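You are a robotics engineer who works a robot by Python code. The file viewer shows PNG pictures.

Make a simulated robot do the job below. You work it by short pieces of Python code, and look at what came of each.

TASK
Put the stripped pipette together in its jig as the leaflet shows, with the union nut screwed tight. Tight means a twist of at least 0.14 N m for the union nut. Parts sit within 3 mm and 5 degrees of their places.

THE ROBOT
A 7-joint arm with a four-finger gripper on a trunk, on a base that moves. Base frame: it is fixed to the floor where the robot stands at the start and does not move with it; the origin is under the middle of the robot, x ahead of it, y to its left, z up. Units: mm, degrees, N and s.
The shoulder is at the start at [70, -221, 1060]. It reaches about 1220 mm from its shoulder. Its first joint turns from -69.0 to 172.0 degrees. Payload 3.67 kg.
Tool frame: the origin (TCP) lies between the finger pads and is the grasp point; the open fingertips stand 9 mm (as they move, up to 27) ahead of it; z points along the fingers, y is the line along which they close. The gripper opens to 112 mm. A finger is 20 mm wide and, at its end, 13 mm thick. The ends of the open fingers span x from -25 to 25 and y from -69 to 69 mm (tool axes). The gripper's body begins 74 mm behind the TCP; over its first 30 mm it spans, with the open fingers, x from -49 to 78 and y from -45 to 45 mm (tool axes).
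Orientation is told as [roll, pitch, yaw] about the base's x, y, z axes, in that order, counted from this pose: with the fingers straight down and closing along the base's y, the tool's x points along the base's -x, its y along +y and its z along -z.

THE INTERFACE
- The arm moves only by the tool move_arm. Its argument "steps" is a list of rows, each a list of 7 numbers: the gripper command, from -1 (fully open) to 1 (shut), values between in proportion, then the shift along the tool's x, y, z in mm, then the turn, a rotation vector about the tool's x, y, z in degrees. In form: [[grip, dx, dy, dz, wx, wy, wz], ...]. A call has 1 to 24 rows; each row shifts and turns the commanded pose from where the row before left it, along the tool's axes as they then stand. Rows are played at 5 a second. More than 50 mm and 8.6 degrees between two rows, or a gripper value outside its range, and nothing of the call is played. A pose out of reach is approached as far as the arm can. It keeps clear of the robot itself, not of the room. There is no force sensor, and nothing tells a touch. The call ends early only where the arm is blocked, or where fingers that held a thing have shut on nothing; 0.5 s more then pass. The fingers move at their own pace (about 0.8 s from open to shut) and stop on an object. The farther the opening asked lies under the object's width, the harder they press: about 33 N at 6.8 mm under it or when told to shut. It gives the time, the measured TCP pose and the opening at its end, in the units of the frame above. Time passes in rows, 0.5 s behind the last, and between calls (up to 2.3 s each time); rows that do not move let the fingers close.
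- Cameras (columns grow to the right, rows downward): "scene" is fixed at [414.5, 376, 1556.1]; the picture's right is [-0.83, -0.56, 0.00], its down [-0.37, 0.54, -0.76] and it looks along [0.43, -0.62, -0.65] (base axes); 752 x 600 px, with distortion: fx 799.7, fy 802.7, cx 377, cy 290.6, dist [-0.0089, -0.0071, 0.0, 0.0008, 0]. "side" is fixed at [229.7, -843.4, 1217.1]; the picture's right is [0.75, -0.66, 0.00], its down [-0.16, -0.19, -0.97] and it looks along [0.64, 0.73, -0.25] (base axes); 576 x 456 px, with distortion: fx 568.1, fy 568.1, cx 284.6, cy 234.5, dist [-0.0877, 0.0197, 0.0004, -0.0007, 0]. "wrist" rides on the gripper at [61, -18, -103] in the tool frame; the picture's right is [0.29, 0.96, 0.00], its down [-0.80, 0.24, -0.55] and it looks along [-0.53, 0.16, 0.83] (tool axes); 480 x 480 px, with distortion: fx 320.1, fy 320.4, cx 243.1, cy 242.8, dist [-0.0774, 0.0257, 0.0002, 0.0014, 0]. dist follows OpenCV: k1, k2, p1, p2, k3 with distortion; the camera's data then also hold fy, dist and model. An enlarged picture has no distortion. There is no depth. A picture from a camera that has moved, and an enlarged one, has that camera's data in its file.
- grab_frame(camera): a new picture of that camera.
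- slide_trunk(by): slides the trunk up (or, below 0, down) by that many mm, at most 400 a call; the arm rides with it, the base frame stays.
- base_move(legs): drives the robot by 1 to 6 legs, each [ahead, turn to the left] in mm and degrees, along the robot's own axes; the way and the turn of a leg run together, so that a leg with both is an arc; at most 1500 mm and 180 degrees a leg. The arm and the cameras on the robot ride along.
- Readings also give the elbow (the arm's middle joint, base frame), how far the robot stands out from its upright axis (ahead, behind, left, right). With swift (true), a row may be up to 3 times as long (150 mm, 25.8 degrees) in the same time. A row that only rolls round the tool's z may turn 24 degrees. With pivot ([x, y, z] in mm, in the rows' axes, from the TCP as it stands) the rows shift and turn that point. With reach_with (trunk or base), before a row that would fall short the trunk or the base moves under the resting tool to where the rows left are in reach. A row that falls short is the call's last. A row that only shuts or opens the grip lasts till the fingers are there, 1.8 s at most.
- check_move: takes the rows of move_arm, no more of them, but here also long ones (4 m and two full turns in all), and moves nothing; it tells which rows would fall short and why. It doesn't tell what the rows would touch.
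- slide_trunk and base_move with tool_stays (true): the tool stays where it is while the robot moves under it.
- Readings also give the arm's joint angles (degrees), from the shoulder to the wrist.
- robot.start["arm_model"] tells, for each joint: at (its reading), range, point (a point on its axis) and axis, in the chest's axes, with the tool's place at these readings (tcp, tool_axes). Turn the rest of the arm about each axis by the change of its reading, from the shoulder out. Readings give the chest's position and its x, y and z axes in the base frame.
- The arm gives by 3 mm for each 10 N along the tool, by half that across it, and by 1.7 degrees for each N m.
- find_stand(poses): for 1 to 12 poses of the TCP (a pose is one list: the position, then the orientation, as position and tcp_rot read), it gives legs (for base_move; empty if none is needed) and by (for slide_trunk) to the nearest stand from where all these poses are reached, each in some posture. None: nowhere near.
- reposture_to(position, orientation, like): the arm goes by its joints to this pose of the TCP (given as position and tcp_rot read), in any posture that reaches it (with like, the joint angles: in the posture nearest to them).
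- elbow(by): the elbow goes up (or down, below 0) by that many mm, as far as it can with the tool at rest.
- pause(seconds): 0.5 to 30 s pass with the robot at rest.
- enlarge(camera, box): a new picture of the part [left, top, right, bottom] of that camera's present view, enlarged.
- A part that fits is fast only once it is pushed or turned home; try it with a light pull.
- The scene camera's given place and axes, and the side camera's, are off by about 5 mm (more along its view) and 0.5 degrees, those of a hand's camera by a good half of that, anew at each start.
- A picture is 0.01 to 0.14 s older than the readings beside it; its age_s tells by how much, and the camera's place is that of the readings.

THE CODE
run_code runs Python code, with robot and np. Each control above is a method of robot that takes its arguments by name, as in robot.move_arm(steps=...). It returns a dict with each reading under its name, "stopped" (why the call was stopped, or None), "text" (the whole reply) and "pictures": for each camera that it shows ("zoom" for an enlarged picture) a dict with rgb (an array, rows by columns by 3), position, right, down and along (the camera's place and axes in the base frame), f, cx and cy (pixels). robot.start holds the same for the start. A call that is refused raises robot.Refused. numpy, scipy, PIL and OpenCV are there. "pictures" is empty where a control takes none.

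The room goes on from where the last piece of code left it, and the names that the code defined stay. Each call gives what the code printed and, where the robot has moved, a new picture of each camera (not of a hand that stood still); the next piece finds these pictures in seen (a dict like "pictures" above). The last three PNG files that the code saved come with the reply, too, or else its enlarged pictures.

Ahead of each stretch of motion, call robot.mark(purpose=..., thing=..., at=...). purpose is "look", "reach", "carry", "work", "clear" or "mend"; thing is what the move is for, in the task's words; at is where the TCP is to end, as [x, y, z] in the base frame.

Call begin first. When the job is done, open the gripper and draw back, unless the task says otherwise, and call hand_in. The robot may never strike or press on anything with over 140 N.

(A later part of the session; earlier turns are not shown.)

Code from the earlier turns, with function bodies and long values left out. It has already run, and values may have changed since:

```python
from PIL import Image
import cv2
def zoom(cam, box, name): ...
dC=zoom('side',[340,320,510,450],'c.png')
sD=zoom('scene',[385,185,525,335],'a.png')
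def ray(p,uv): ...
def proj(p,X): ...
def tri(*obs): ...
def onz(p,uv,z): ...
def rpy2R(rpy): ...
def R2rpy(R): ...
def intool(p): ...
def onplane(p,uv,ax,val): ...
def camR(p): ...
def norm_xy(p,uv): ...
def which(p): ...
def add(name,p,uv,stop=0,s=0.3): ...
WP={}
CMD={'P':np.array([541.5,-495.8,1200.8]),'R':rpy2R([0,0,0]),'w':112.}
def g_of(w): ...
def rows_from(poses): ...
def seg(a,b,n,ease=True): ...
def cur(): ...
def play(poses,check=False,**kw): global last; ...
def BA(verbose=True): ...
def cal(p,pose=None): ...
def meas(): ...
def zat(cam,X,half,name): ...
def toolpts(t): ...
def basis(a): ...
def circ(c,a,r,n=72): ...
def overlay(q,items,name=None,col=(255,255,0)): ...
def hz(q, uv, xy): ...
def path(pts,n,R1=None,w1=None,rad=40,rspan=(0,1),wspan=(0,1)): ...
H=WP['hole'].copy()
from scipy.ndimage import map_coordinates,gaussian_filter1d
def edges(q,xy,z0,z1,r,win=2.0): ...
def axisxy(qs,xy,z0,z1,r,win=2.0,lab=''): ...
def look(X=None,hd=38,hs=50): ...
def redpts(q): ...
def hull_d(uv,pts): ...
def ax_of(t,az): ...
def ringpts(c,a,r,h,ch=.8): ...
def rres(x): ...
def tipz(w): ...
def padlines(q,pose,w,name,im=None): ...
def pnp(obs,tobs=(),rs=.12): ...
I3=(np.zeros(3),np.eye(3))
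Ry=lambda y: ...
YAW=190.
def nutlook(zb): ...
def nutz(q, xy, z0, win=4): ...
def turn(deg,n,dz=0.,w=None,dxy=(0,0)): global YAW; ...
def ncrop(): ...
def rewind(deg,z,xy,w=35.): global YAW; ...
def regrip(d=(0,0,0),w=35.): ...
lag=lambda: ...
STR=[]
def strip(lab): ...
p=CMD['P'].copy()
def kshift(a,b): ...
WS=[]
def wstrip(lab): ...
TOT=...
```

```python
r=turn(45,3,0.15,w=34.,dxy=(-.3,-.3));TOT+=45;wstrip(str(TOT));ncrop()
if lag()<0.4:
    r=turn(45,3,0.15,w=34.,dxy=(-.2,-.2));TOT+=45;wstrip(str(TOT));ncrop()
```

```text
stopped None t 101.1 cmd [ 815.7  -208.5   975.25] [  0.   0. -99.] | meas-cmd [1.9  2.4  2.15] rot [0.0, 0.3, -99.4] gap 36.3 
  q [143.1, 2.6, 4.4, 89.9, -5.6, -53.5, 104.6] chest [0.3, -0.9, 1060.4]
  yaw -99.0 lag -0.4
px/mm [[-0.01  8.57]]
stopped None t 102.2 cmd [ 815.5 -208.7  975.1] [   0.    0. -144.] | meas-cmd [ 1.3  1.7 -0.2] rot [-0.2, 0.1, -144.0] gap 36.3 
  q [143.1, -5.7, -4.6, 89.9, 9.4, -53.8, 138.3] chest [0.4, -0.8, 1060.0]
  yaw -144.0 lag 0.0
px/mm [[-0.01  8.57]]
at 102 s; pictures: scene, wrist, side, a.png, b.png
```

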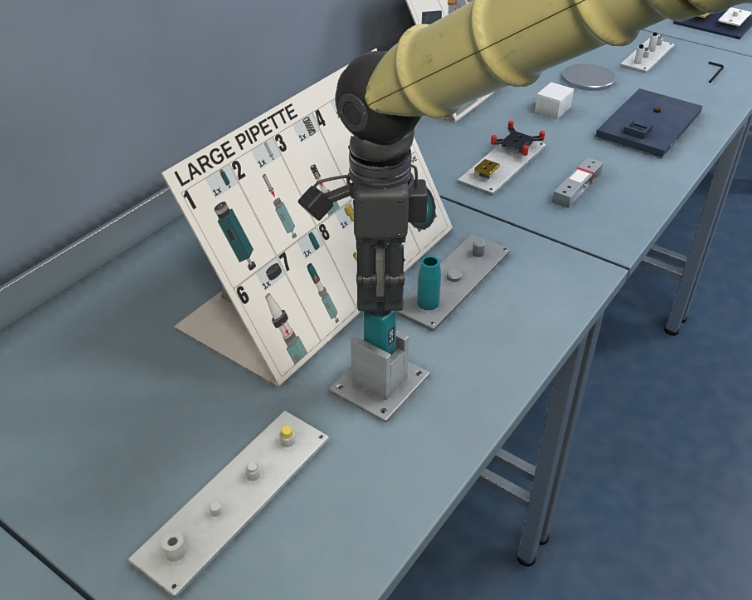

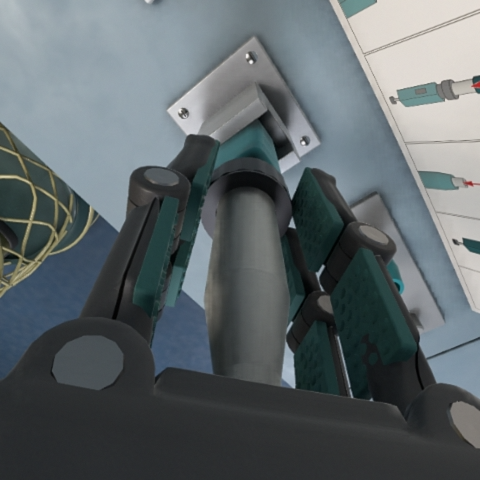

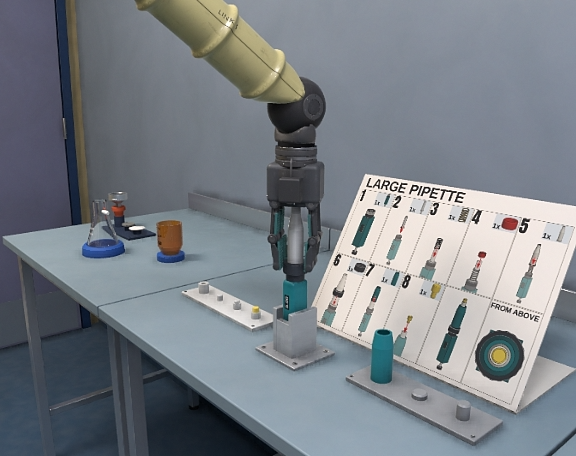

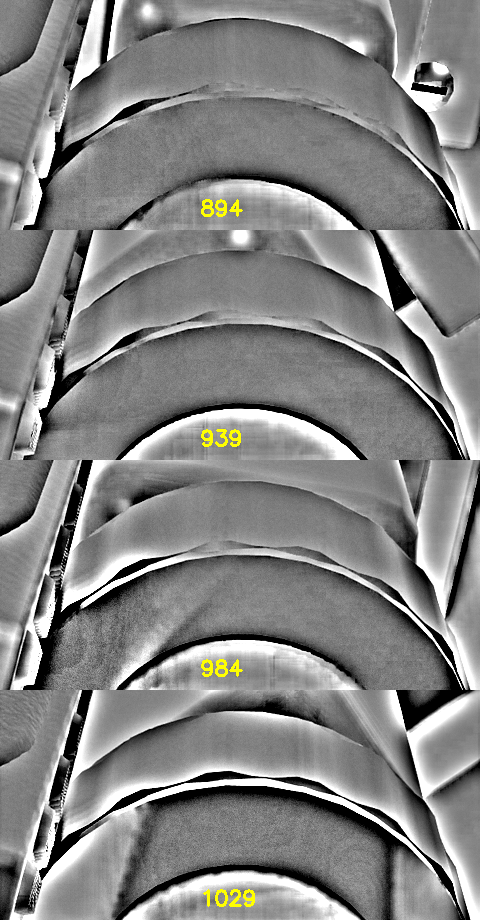

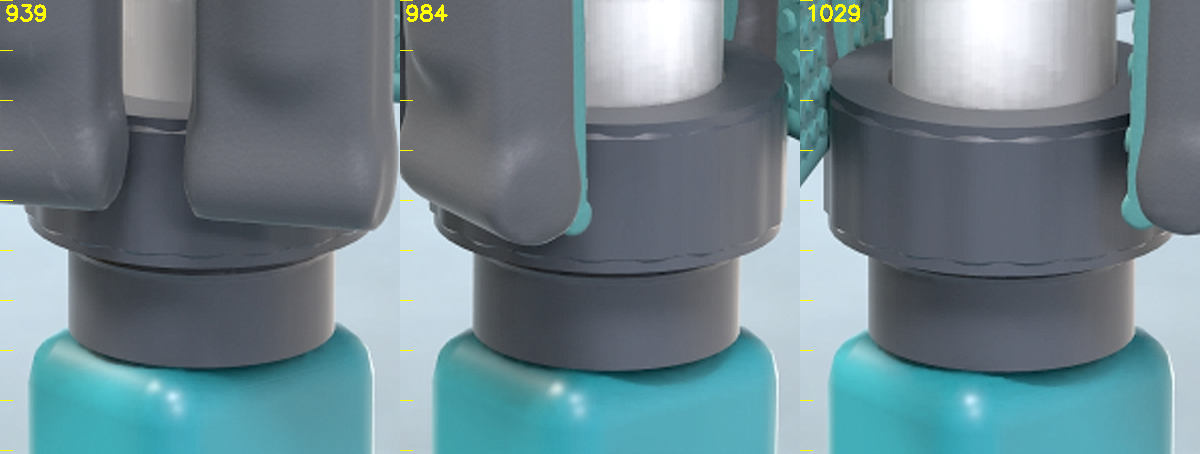

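```python
r=turn(30,3,-0.2,w=34.);TOT+=30;wstrip(str(TOT));ncrop();print(last['text'])
```

```text
stopped None t 103.1 cmd [ 815.5 -208.7  975.3] [   0.    0. -174.] | meas-cmd [ 2.3  1.8 -0. ] rot [-0.1, -0.2, -173.9] gap 36.3 
  q [142.2, -11.3, -10.8, 89.7, 18.9, -55.6, 161.2] chest [-0.0, 0.5, 1060.2]
  yaw -174.0 lag 0.1
px/mm [[-0.01  8.57]]
t: 103.1
position: [817.8, -206.9, 975.3]
tcp_rot: [-0.1, -0.2, -173.9]
finger_gap: 36.3
joint angles: [142.2, -11.3, -10.8, 89.7, 18.9, -55.6, 161.2]
elbow: [411.6, -126.3, 1440.1]
joints allow a turn about the tool's z of: [10.0, -360.0]
trunk travel left (down, up): [-508.0, 332.0]
robot x, y, heading: [-2.9, 1.6, 0.1]
stands out: [903.0, 280.0, 300.0, 301.0]
chest position: [-0.0, 0.5, 1060.2]
chest axes: [[1.0, -0.0001, -0.0001], [0.0001, 1.0, 0.0002], [0.0001, -0.0002, 1.0]]
at 103 s; pictures: scene, wrist, side, a.png, b.png
```

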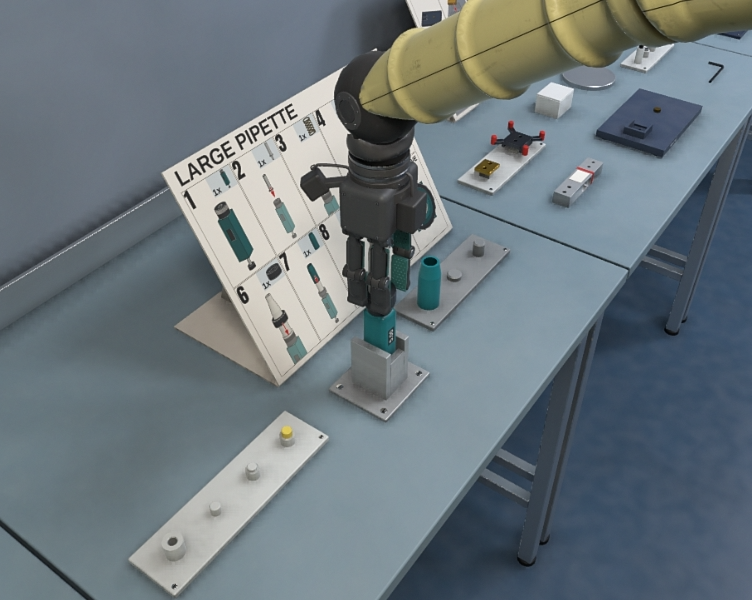

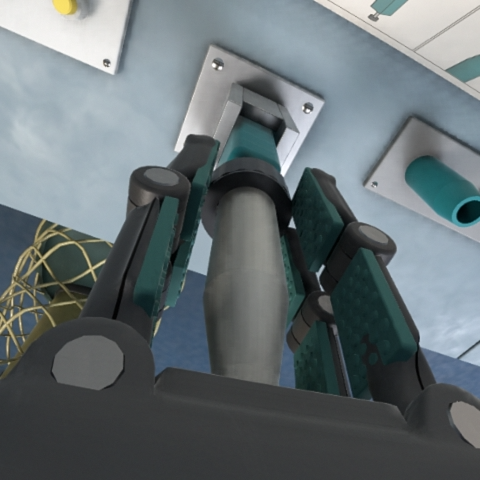

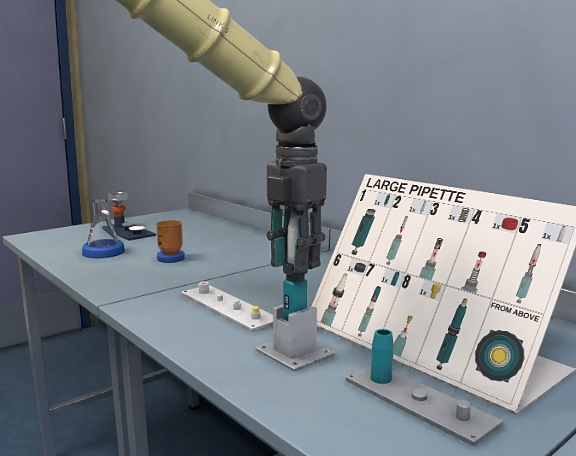

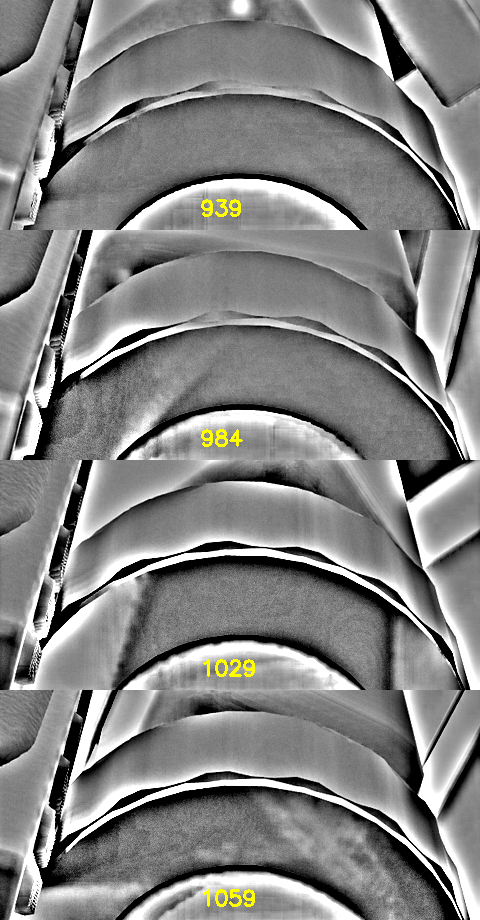

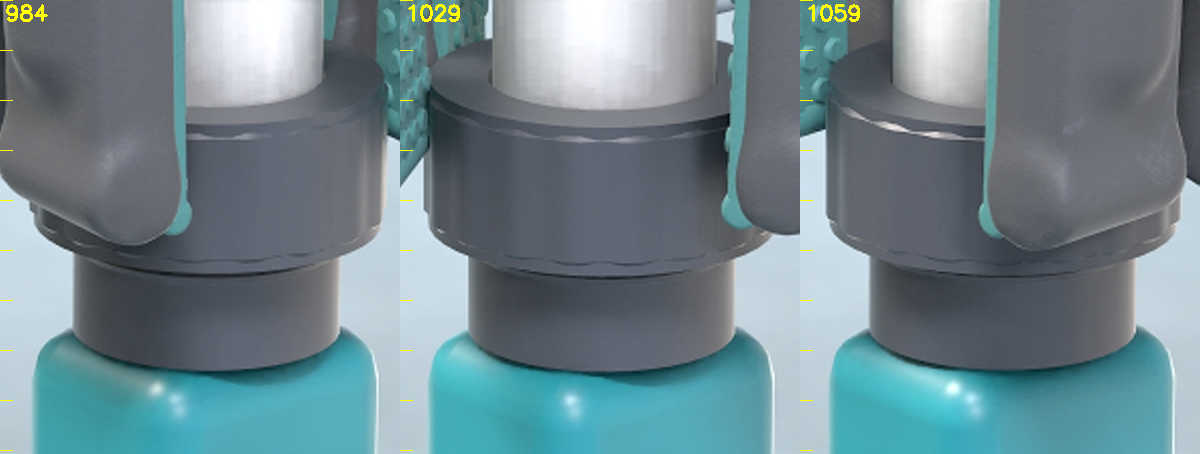

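```python
robot.mark(purpose='work',thing='union nut',at=[816.1,-208.4,975.5])
rewind(282,975.8,(816.1,-208.4))
regrip(w=34.);print('lag0',lag());WS.clear();wstrip(str(TOT))
for k in range(3):
    r=turn(25,2,0.1,w=34.);TOT+=25;wstrip(str(TOT));ncrop()
    if lag()>0.35: break
```

```text
stopped None t 106.4 cmd [ 816.1 -208.4  975.8] [  0.   0. 108.] | meas-cmd [ 2.   1.5 -0.6] rot [0.0, 0.2, 108.3] gap 52.1 
  q [129.3, 31.7, 44.8, 89.9, -55.5, -71.7, -69.2] chest [0.1, 0.2, 1060.1]
stopped None t 107.6 cmd [ 816.1 -208.4  975.8] [  0.   0. 108.] | meas-cmd [ 1.7  1.8 -0.8] rot [-0.1, 0.0, 108.1] gap 36.9 
  q [129.3, 31.7, 44.7, 89.9, -55.4, -71.6, -69.1] chest [-0.0, 0.3, 1060.2]
lag0 0.09999999999999432
stopped None t 108.7 cmd [ 816.1 -208.4  975.7] [ 0.  0. 83.] | meas-cmd [ 2.1  1.  -0.7] rot [0.1, -0.1, 83.1] gap 36.6 
  q [131.4, 29.8, 40.6, 89.8, -52.0, -69.3, -46.1] chest [-1.2, 0.2, 1062.0]
  yaw 83.0 lag 0.1
px/mm [[-0.01  8.57]]
stopped None t 110.2 cmd [ 816.1 -208.4  975.6] [ 0.  0. 58.] | meas-cmd [ 2.1  1.6 -0.1] rot [0.3, 0.0, 58.6] gap 36.8 
  q [133.5, 27.3, 36.3, 89.6, -47.7, -67.0, -24.1] chest [0.4, -0.8, 1060.1]
  yaw 58.0 lag 0.6
px/mm [[-0.01  8.57]]
at 110 s; pictures: scene, wrist, side, a.png, b.png
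```

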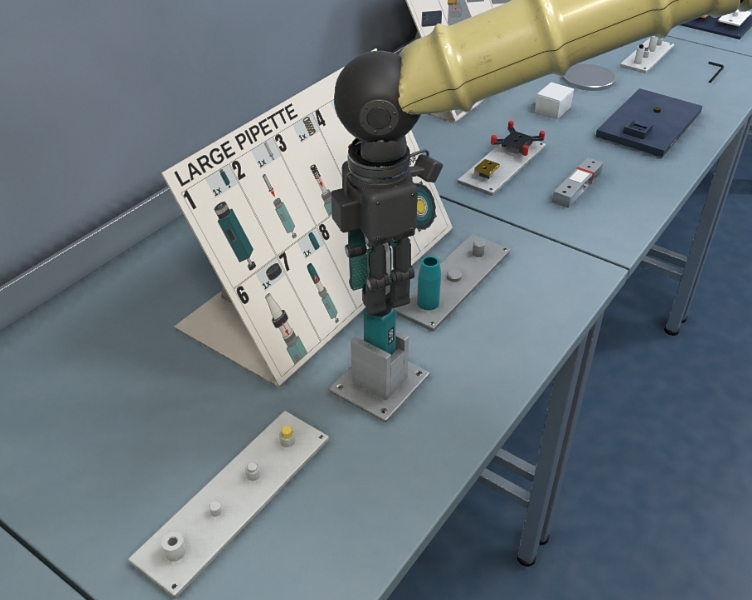

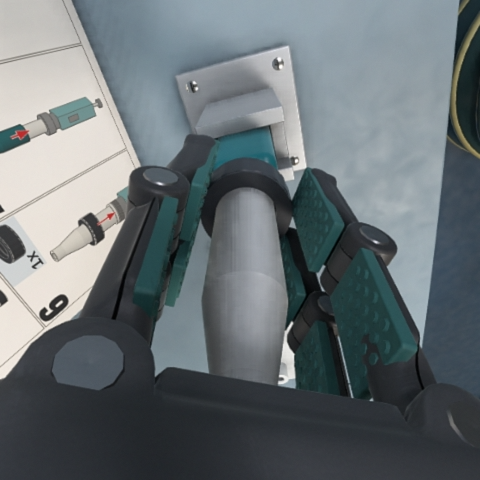

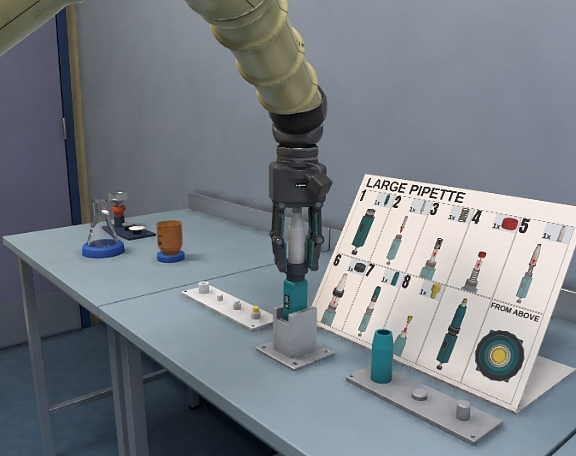

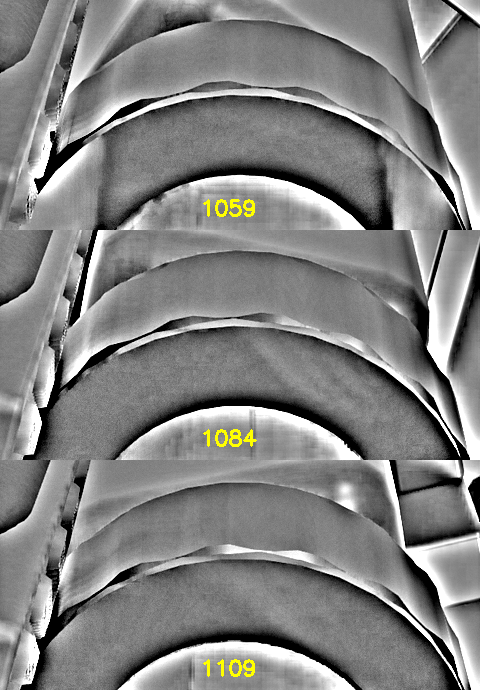

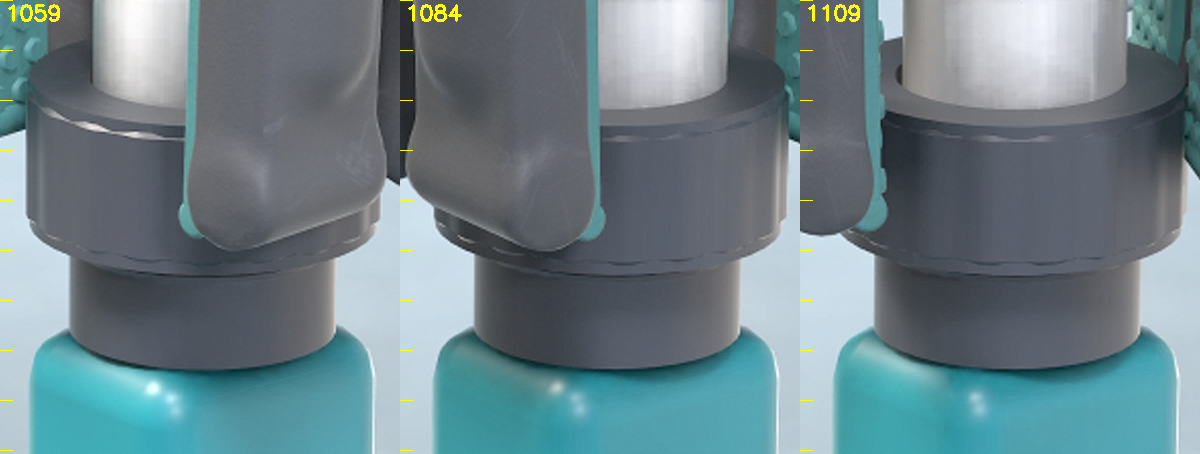

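```python
STR.clear();strip('0')
r=turn(4,2,0,w=34.);TOT+=4;strip('+4');wstrip(str(TOT))
Image.fromarray(np.vstack([cv2.resize(s[135:200,20:390],None,fx=2.5,fy=2.5,interpolation=cv2.INTER_CUBIC) for s in STR[-5:]])).save('c.png')
```

```text
stopped None t 111.0 cmd [ 816.1 -208.4  975.6] [ 0.  0. 54.] | meas-cmd [1.8 1.7 0.4] rot [0.2, 0.1, 54.6] gap 37.3 
  q [134.0, 26.7, 35.3, 89.7, -47.0, -66.5, -20.5] chest [0.5, -0.7, 1060.2]
  yaw 54.0 lag 0.6
at 111 s; pictures: scene, wrist, side, b.png, a.png, c.png
```

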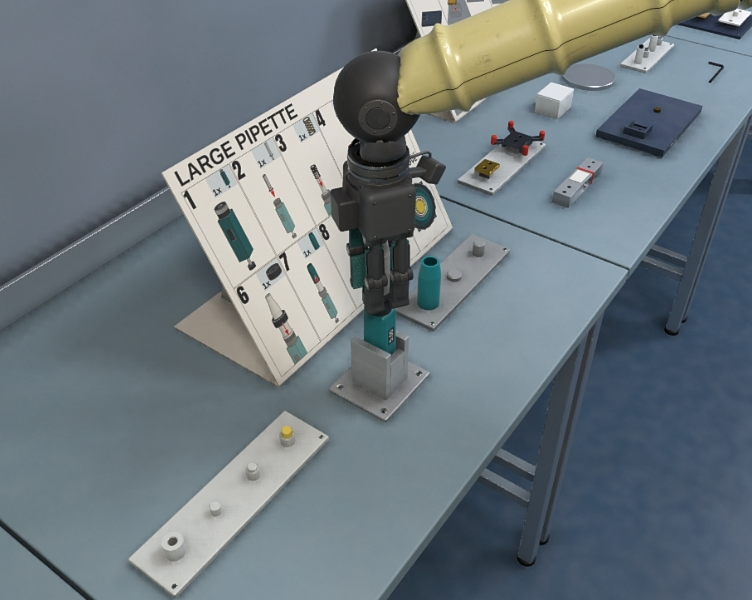

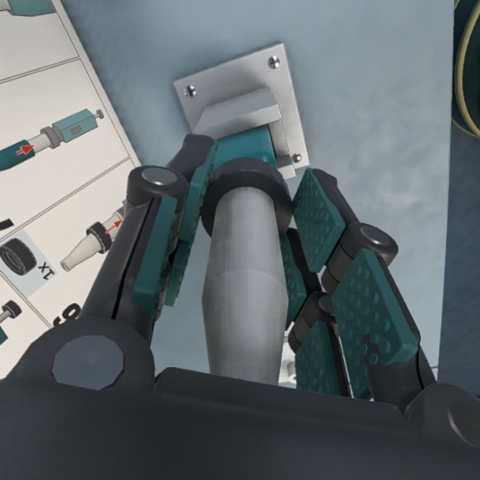

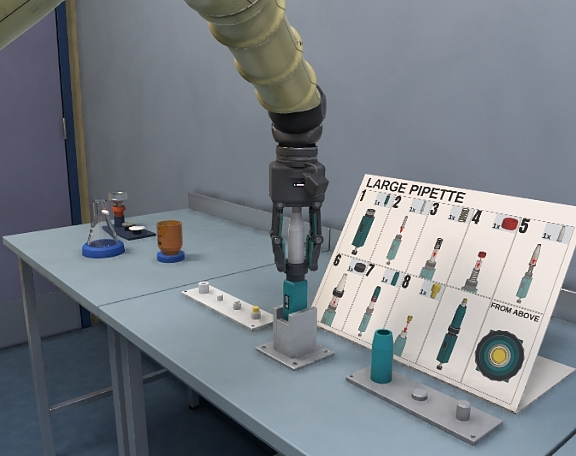

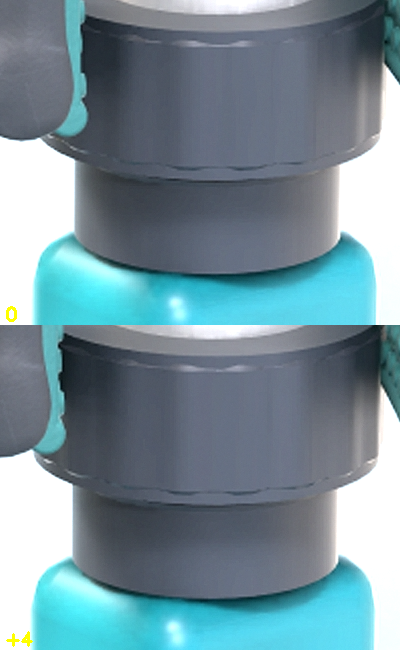

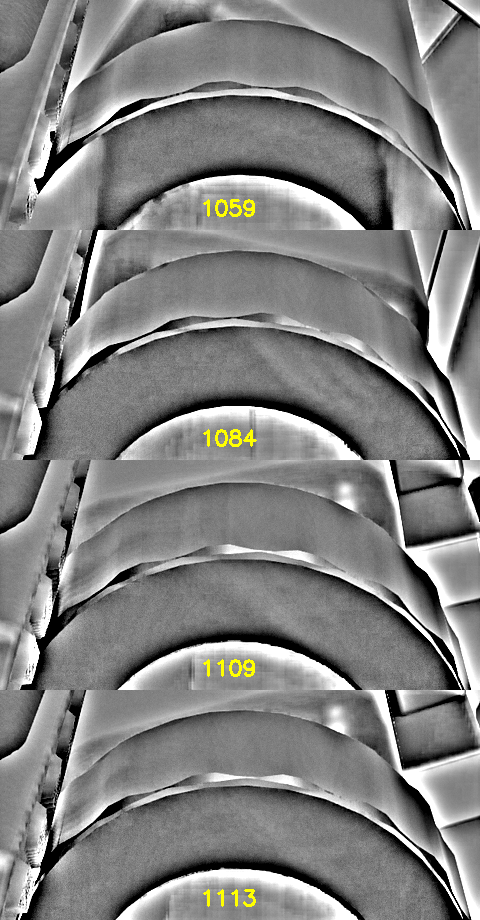

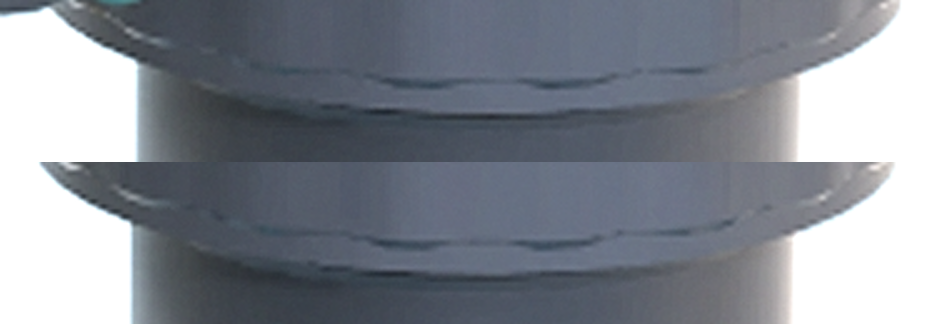

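```python
p=CMD['P'].copy()
r=play([(p,Ry(YAW),31.),(p,Ry(YAW-1.5),31.),(p,Ry(YAW-3),31.)]);YAW-=3;TOT+=3;print('lag',lag());strip('+7');wstrip(str(TOT))
Image.fromarray(np.vstack([cv2.resize(s[135:200,20:390],None,fx=2.5,fy=2.5,interpolation=cv2.INTER_CUBIC) for s in STR[-5:]])).save('c.png')
wload=robot.enlarge(camera='wrist',box=[165,35,325,195])['pictures']['zoom']
```

```text
stopped None t 112.1 cmd [ 816.1 -208.4  975.6] [ 0.  0. 51.] | meas-cmd [1.9 2.5 0.7] rot [0.2, 0.1, 52.5] gap 37.6 
  q [134.3, 26.5, 34.8, 89.8, -46.6, -66.1, -18.7] chest [0.5, -0.7, 1060.2]
lag 1.5
at 112 s; pictures: scene, wrist, side, b.png, a.png, c.png
```

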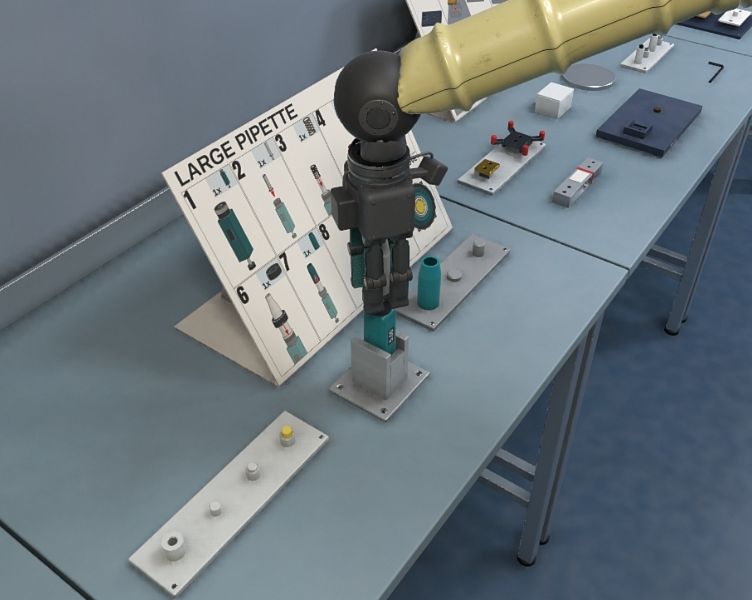

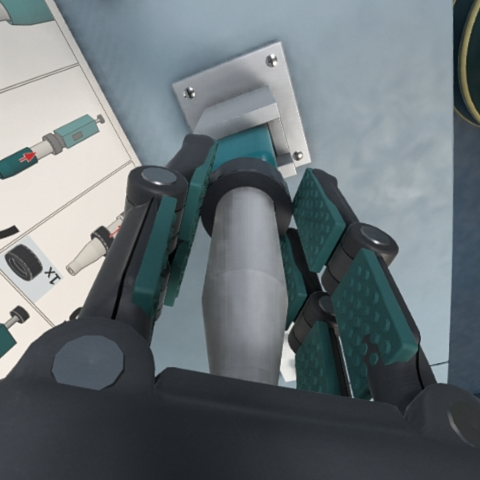

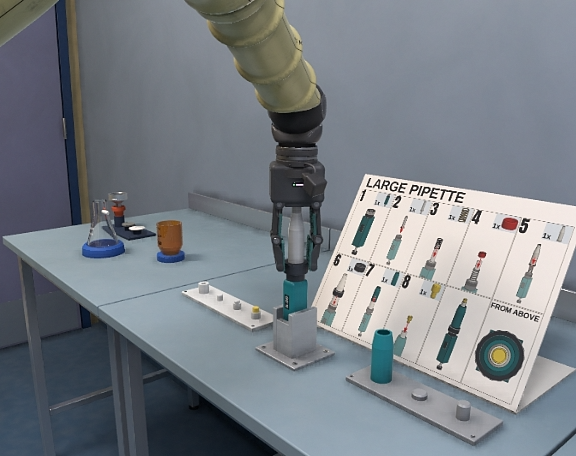

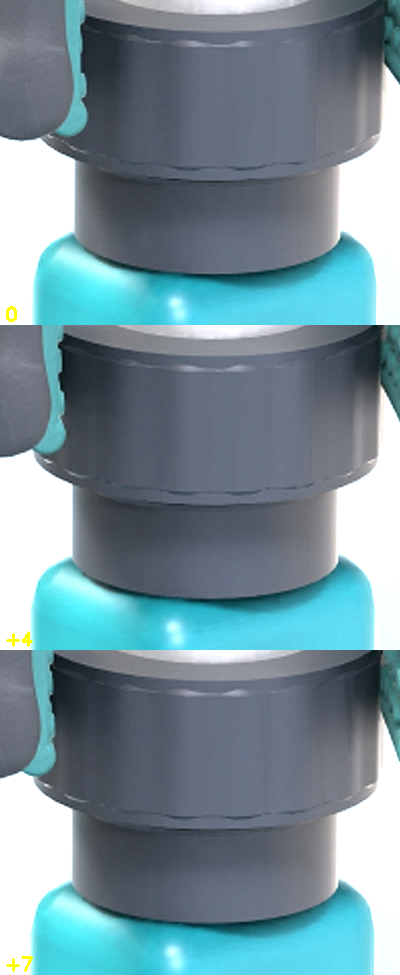

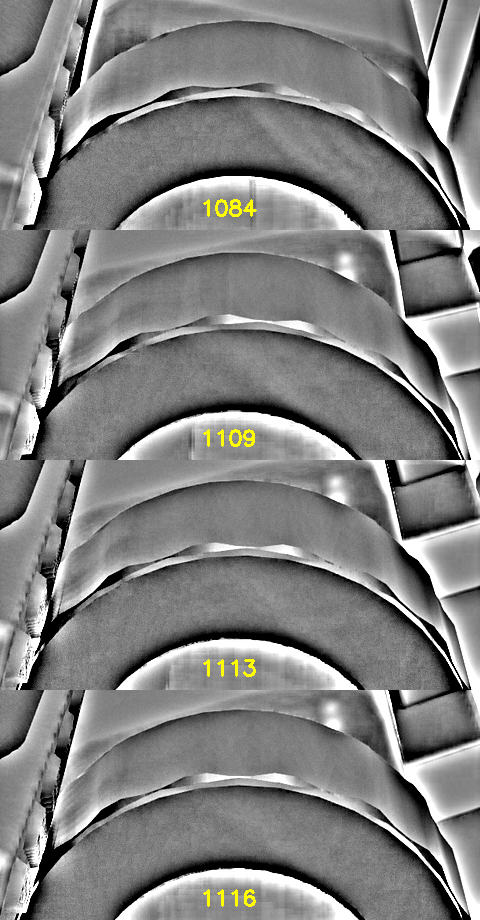

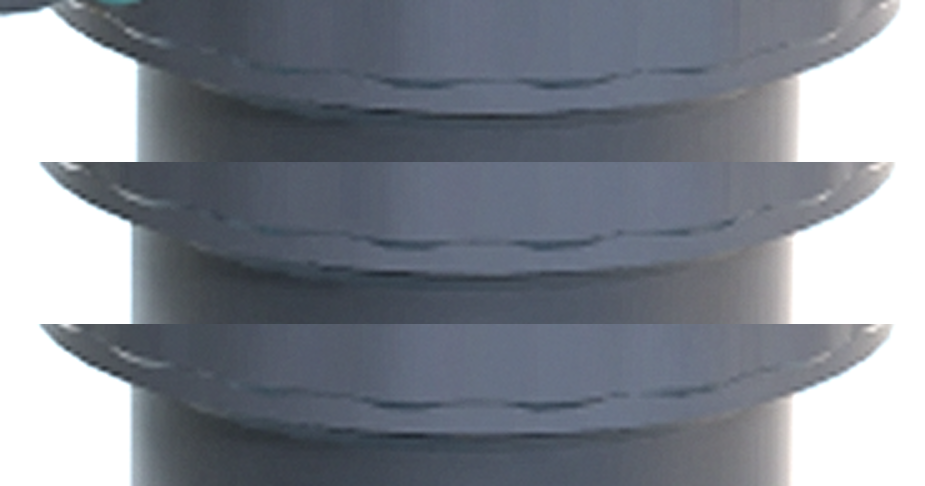

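```python
SL=WP['sleeve_top'].copy();print(SL);axisxy([cal(dC),cal(sD)],SL,825,855,15.5,win=1.5,lab='sleeve')
p=CMD['P'].copy();Rk=Ry(YAW)
robot.mark(purpose='clear',thing='union nut',at=[p[0],p[1],1088])
r=play([(p,Rk,48.),(p+[0,0,8],Rk,48.),(p+[0,0,28],Rk,48.),(p+[0,0,57],Rk,48.),(p+[0,0,88],Rk,48.),(p+[0,0,112],Rk,48.)]);print('lag',lag())
robot.mark(purpose='reach',thing='ejector sleeve',at=[SL[0],SL[1],867])
T=np.array([SL[0]+2.0,SL[1]-1.6,866.5])
ps=path([[p[0],p[1],1108],T+[-5,30,225],T+[0,0,140],T+[0,0,10]],12,rad=50)+[(T+[0,0,z],Rk,48.) for z in(3,0)]
print(np.array([q[0] for q in ps]))
r=play(ps)
SLV=[(0,12.5),(0,9.3),(-21,15.5),(-74,15.5)]
w=zoom('wrist',[135,110,375,350],'a.png')
overlay(cal(w,I3),[(np.array([0,0,-14.5]),[0,0,-1],SLV)],'a.png')
qs=look(SL-[0,0,20],55,55)
```

```text
[ 840.81 -367.74  881.56]
sleeve xy [ 840.73 -367.65] offs [-0.12, 0.03] widths [31.55, 31.75]
stopped None t 114.1 cmd [ 816.1 -208.4 1087.6] [ 0.  0. 51.] | meas-cmd [ 0.9 -0.2  1.5] rot [0.1, 0.0, 50.9] gap 48.0 
  q [139.5, 26.2, 37.4, 84.8, -42.9, -75.7, -19.7] chest [0.3, -0.7, 1060.1]
lag -0.09999999999999432
[[ 816.23 -209.2  1100.09]
 [ 819.68 -229.97 1104.12]
 [ 824.46 -258.84 1101.64]
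 [ 830.14 -293.06 1097.27]
 [ 836.02 -328.55 1084.07]
 [ 840.07 -352.93 1052.7 ]
 [ 841.91 -363.93 1013.8 ]
 [ 842.72 -368.78  975.48]
 [ 842.81 -369.34  940.53]
 [ 842.81 -369.34  911.15]
 [ 842.81 -369.34  889.18]
 [ 842.81 -369.34  876.5 ]
 [ 842.81 -369.34  869.5 ]
 [ 842.81 -369.34  866.5 ]]
stopped None t 117.4 cmd [ 842.81 -369.34  866.5 ] [ 0.  0. 51.] | meas-cmd [1.29 1.14 0.9 ] rot [0.1, 0.0, 50.9] gap 48.0 
  q [127.1, 36.0, 29.9, 84.7, -52.7, -62.2, -27.9] chest [1.6, -1.1, 1060.7]
at 117 s; pictures: scene, wrist, side, a.png, b.png, c.png
```

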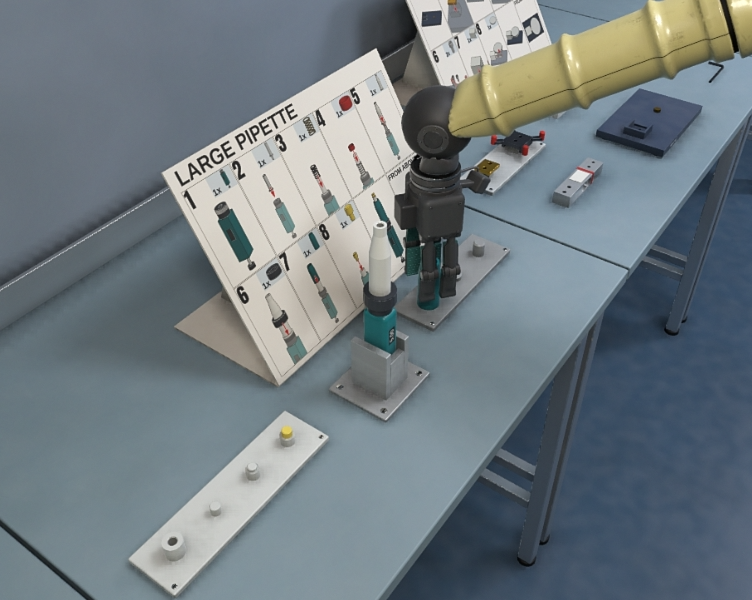

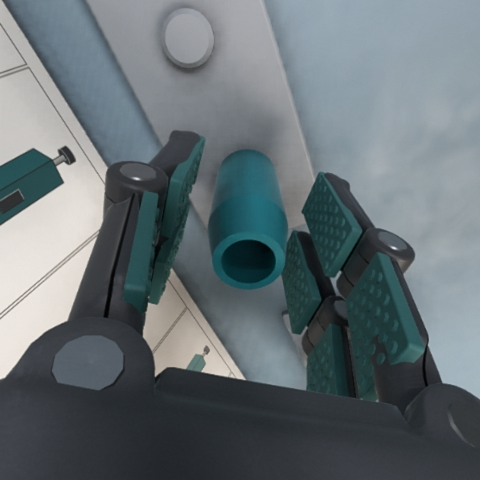

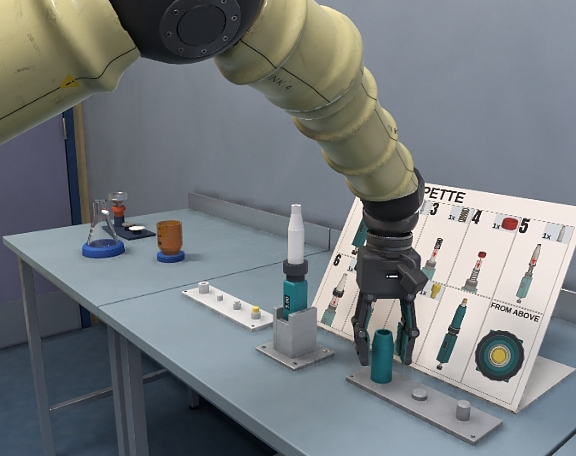

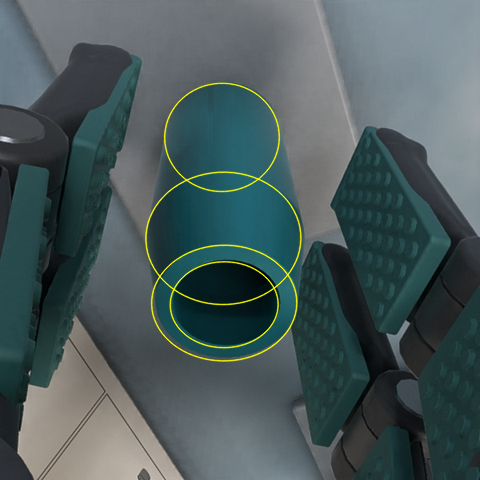

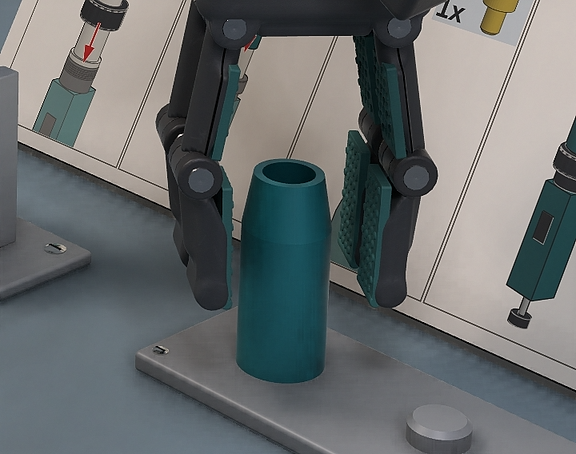

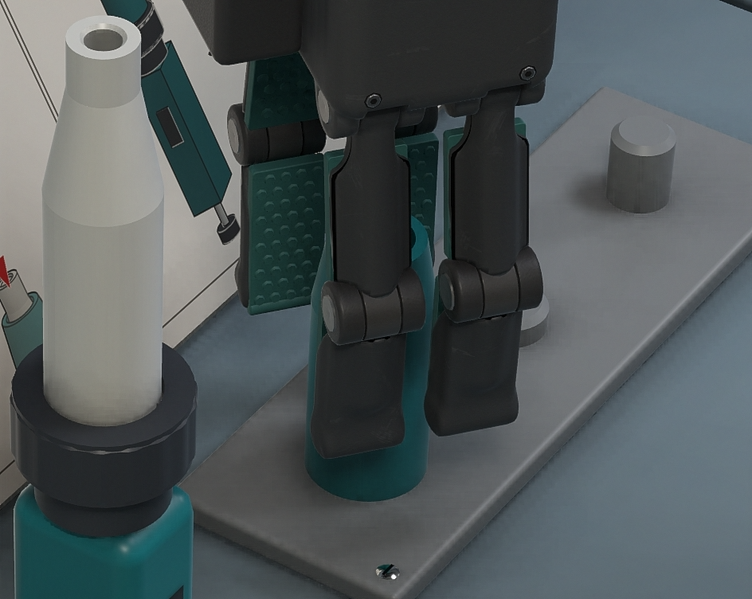

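```python
qs=look(H+[0,0,50],50,65)
axisxy(qs,H,968,974,12.4,win=1.5,lab='shaft low');axisxy(qs,H,995,1002,12.4,win=1.5,lab='shaft');axisxy(qs,H,1037,1043,7.6,win=1.5,lab='tip')
p=CMD['P'].copy()
r=play([(p,Rk,36.),(p,Rk,22.),(p,Rk,22.)])
T=np.array([815.9,-208.5,1098.])
robot.mark(purpose='carry',thing='ejector sleeve',at=list(T))
ps=path([p+[0,0,190],T+[0,-50,42],T+[0,0,45],T+[0,0,8]],16,rad=50)+[(T+[0,0,z],Rk,22.) for z in(3,0)]
print(np.array([q[0] for q in ps]))
assert 26<r['finger_gap']<32
r=play(ps)
w=zoom('wrist',[135,110,375,350],'a.png')
overlay(cal(w,I3),[(np.array([0,0,-14.5]),[0,0,-1],SLV)],'a.png')
qs=look(H+[0,0,85])
axisxy(qs,H,1046,1052,15.7,win=2.5,lab='sleeve');axisxy(qs,H,995,1002,12.4,win=1.5,lab='shaft');
```

```text
shaft low xy [ 815.26 -208.32] offs [0.9, -0.12] widths [25.2, 25.05]
shaft xy [ 815.38 -208.55] offs [1.15, -0.1] widths [25.0, 24.9]
tip xy [ 815.51 -208.64] offs [1.3, -0.15] widths [15.0, 15.0]
stopped None t 118.6 cmd [ 842.81 -369.34  866.5 ] [ 0.  0. 51.] | meas-cmd [0.99 1.24 1.4 ] rot [0.2, 0.0, 50.9] gap 29.6 
  q [127.2, 36.0, 29.9, 84.7, -52.6, -62.3, -27.9] chest [1.6, -1.2, 1060.7]
[[ 842.81 -369.34  876.13]
 [ 842.81 -369.34  891.93]
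 [ 842.81 -369.34  913.  ]
 [ 842.81 -369.34  938.48]
 [ 842.81 -369.34  967.48]
 [ 842.81 -369.34  999.11]
 [ 842.1  -366.4  1032.27]
 [ 838.72 -352.51 1063.19]
 [ 832.97 -328.8  1087.04]
 [ 826.61 -302.61 1106.77]
 [ 820.89 -277.14 1124.63]
 [ 816.94 -251.51 1137.46]
 [ 815.9  -226.58 1141.49]
 [ 815.9  -209.58 1131.31]
 [ 815.9  -208.5  1115.63]
 [ 815.9  -208.5  1106.  ]
 [ 815.9  -208.5  1101.  ]
 [ 815.9  -208.5  1098.  ]]
stopped None t 122.5 cmd [ 815.9 -208.5 1098. ] [ 0.  0. 51.] | meas-cmd [1.  0.7 1.7] rot [0.0, 0.0, 50.9] gap 29.6 
  q [140.1, 25.9, 37.4, 84.2, -42.4, -76.4, -20.0] chest [0.1, 0.1, 1060.7]
sleeve xy [ 815.61 -207.82] offs [0.83, -0.7] widths [31.35, 31.9]
shaft xy [ 815.33 -208.47] offs [1.05, -0.1] widths [25.0, 24.8]
at 123 s; pictures: scene, wrist, side, a.png, b.png, c.png
```

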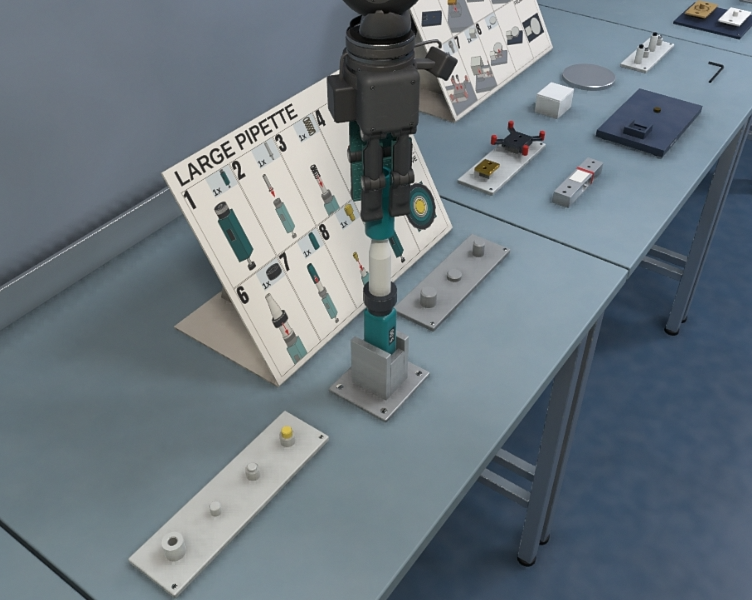

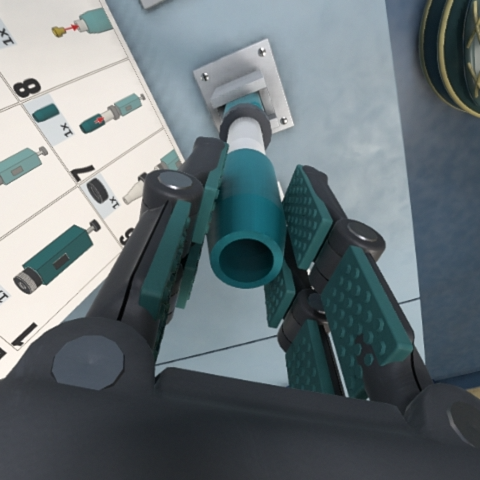

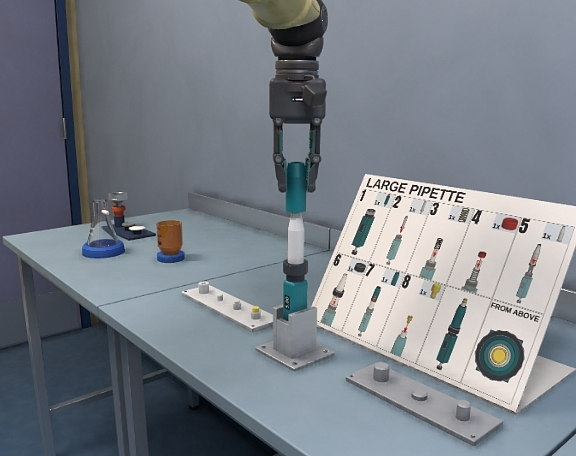

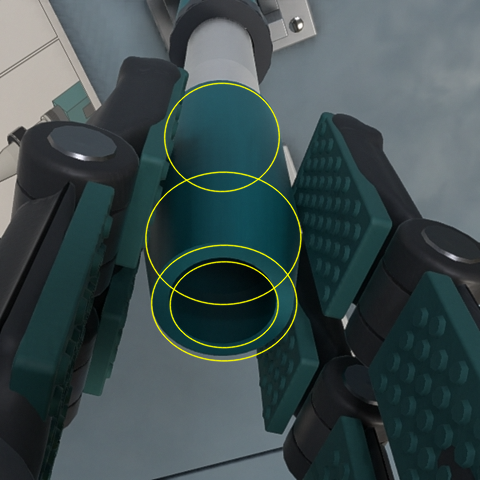

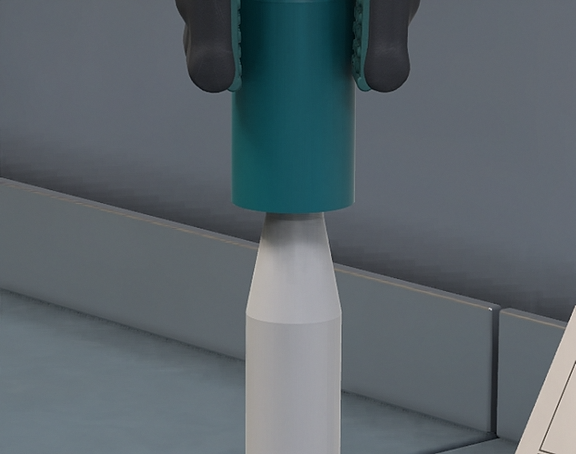

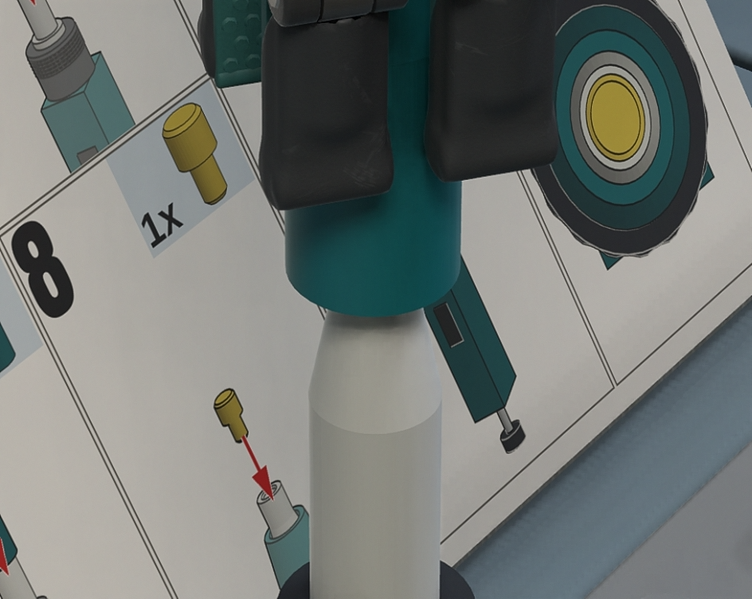

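```python
def frontz(q,xy,r,z0,win=6,an=np.linspace(-35,35,15)):
    d=q['position'][:2]-np.array(xy[:2]);a0=np.arctan2(d[1],d[0]);zs=np.arange(z0-win,z0+win,.05)
    X=np.array([[xy[0]+r*np.cos(t),xy[1]+r*np.sin(t),z] for t in a0+np.radians(an) for z in zs]);uv=proj(q,X)
    I=np.stack([map_coordinates(q['rgb'][...,c].astype(float),[uv[:,1],uv[:,0]],order=1) for c in range(3)],-1).reshape(len(an),len(zs),3)
    return round(zs[np.argmax(np.linalg.norm(gaussian_filter1d(I,3,axis=1,order=1),axis=2).mean(0))],2)
HX=np.array([815.3,-208.4,947.4])
print('bottom',frontz(qs[0],HX,15.7,1039))
p=np.array([816.0,-209.1,0])
robot.mark(purpose='carry',thing='ejector sleeve',at=[p[0],p[1],1025])
r=play([(p+[0,0,z],Rk,22.) for z in (1092,1083,1075,1069,1063,1055,1045,1036,1029,1025)])
w=zoom('wrist',[135,110,375,350],'a.png')
overlay(cal(w,I3),[(np.array([0,0,-14.5]),[0,0,-1],SLV)],'a.png')
qs=look(H+[0,0,45],45,60)
print('bottom',frontz(qs[0],HX,15.7,968,5));axisxy(qs,H,974,980,15.7,win=2.5,lab='sleeve');
```

```text
bottom 1038.95
stopped None t 124.8 cmd [ 816.  -209.1 1025. ] [ 0.  0. 51.] | meas-cmd [2.2 0.9 1.8] rot [0.0, 0.0, 50.9] gap 29.6 
  q [136.9, 26.3, 35.7, 87.8, -44.6, -70.1, -18.4] chest [0.1, 0.1, 1060.9]
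bottom 966.4
sleeve xy [ 816.63 -207.67] offs [1.48, -1.62] widths [31.55, 31.95]
at 125 s; pictures: scene, wrist, side, a.png, b.png, c.png
```

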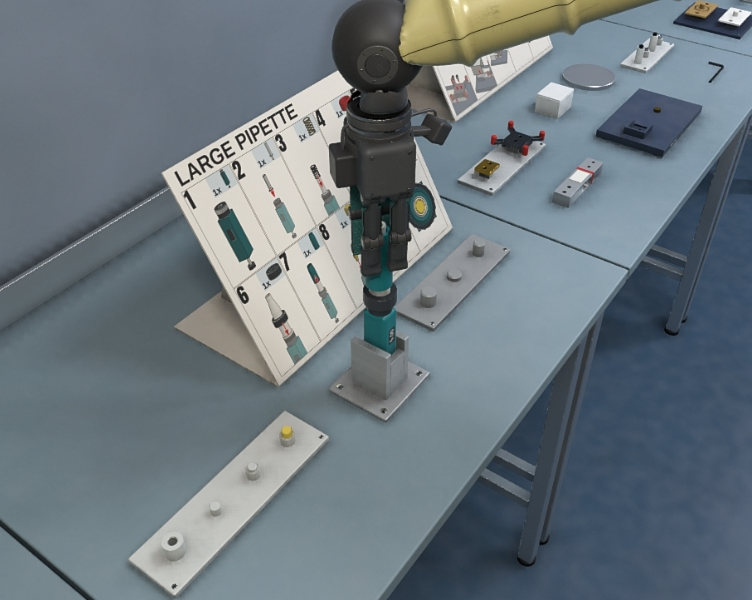

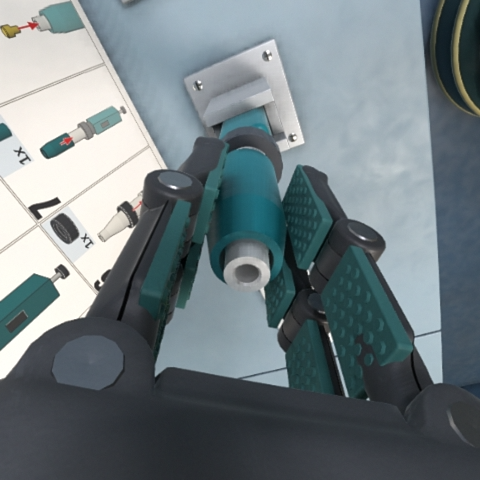

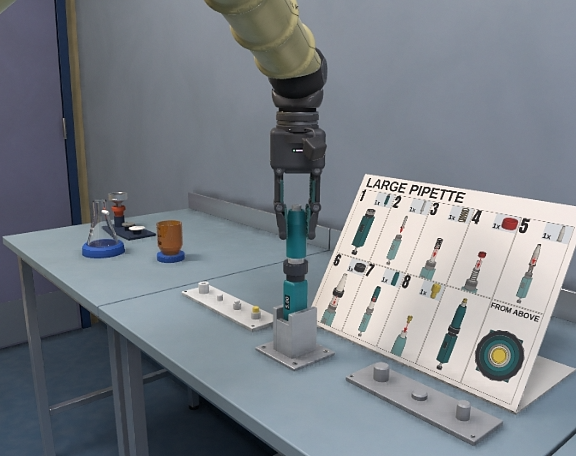

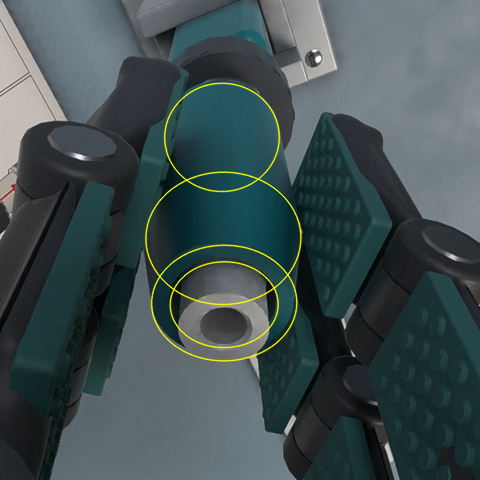

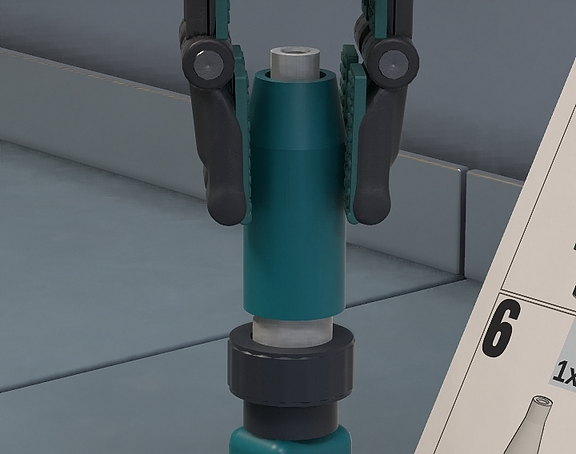

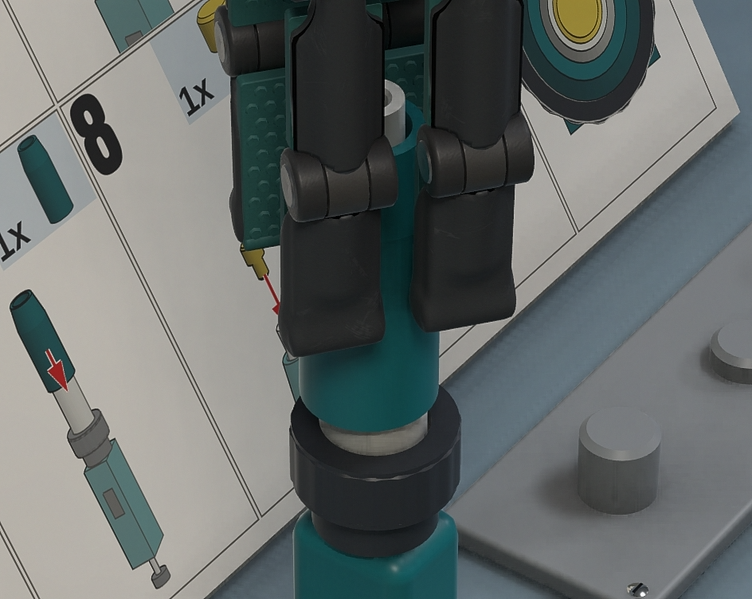

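```python
p=np.array([815.1,-209.3,0])
robot.mark(purpose='work',thing='ejector sleeve',at=[p[0],p[1],1010])
r=play([(p+[0,0,z],Rk,22.) for z in (1022,1019,1016,1014,1012,1010)])
def slook():
    w=zoom('wrist',[135,110,375,350],'a.png')
    overlay(cal(w,I3),[(np.array([0,0,-14.5]),[0,0,-1],SLV)],'a.png')
    qs=look(H+[0,0,45],45,60)
    xy=axisxy(qs,H,966,972,15.7,win=2.5,lab='sleeve');print('bottom',frontz(qs[0],xy,15.7,959,5),'boss foot',frontz(qs[0],xy,15,928,4));return qs
qs=slook()
```

```text
stopped None t 126.2 cmd [ 815.1 -209.3 1010. ] [ 0.  0. 51.] | meas-cmd [2.3 1.3 8.7] rot [0.0, -0.1, 50.9] gap 29.6 
  q [136.6, 26.3, 35.3, 88.3, -44.8, -69.2, -18.2] chest [-0.2, -0.9, 1060.0]
sleeve xy [ 815.52 -207.33] offs [0.43, -0.9] widths [31.45, 33.3]
bottom 958.1 boss foot 926.6
at 126 s; pictures: scene, wrist, side, a.png, b.png, c.png
```

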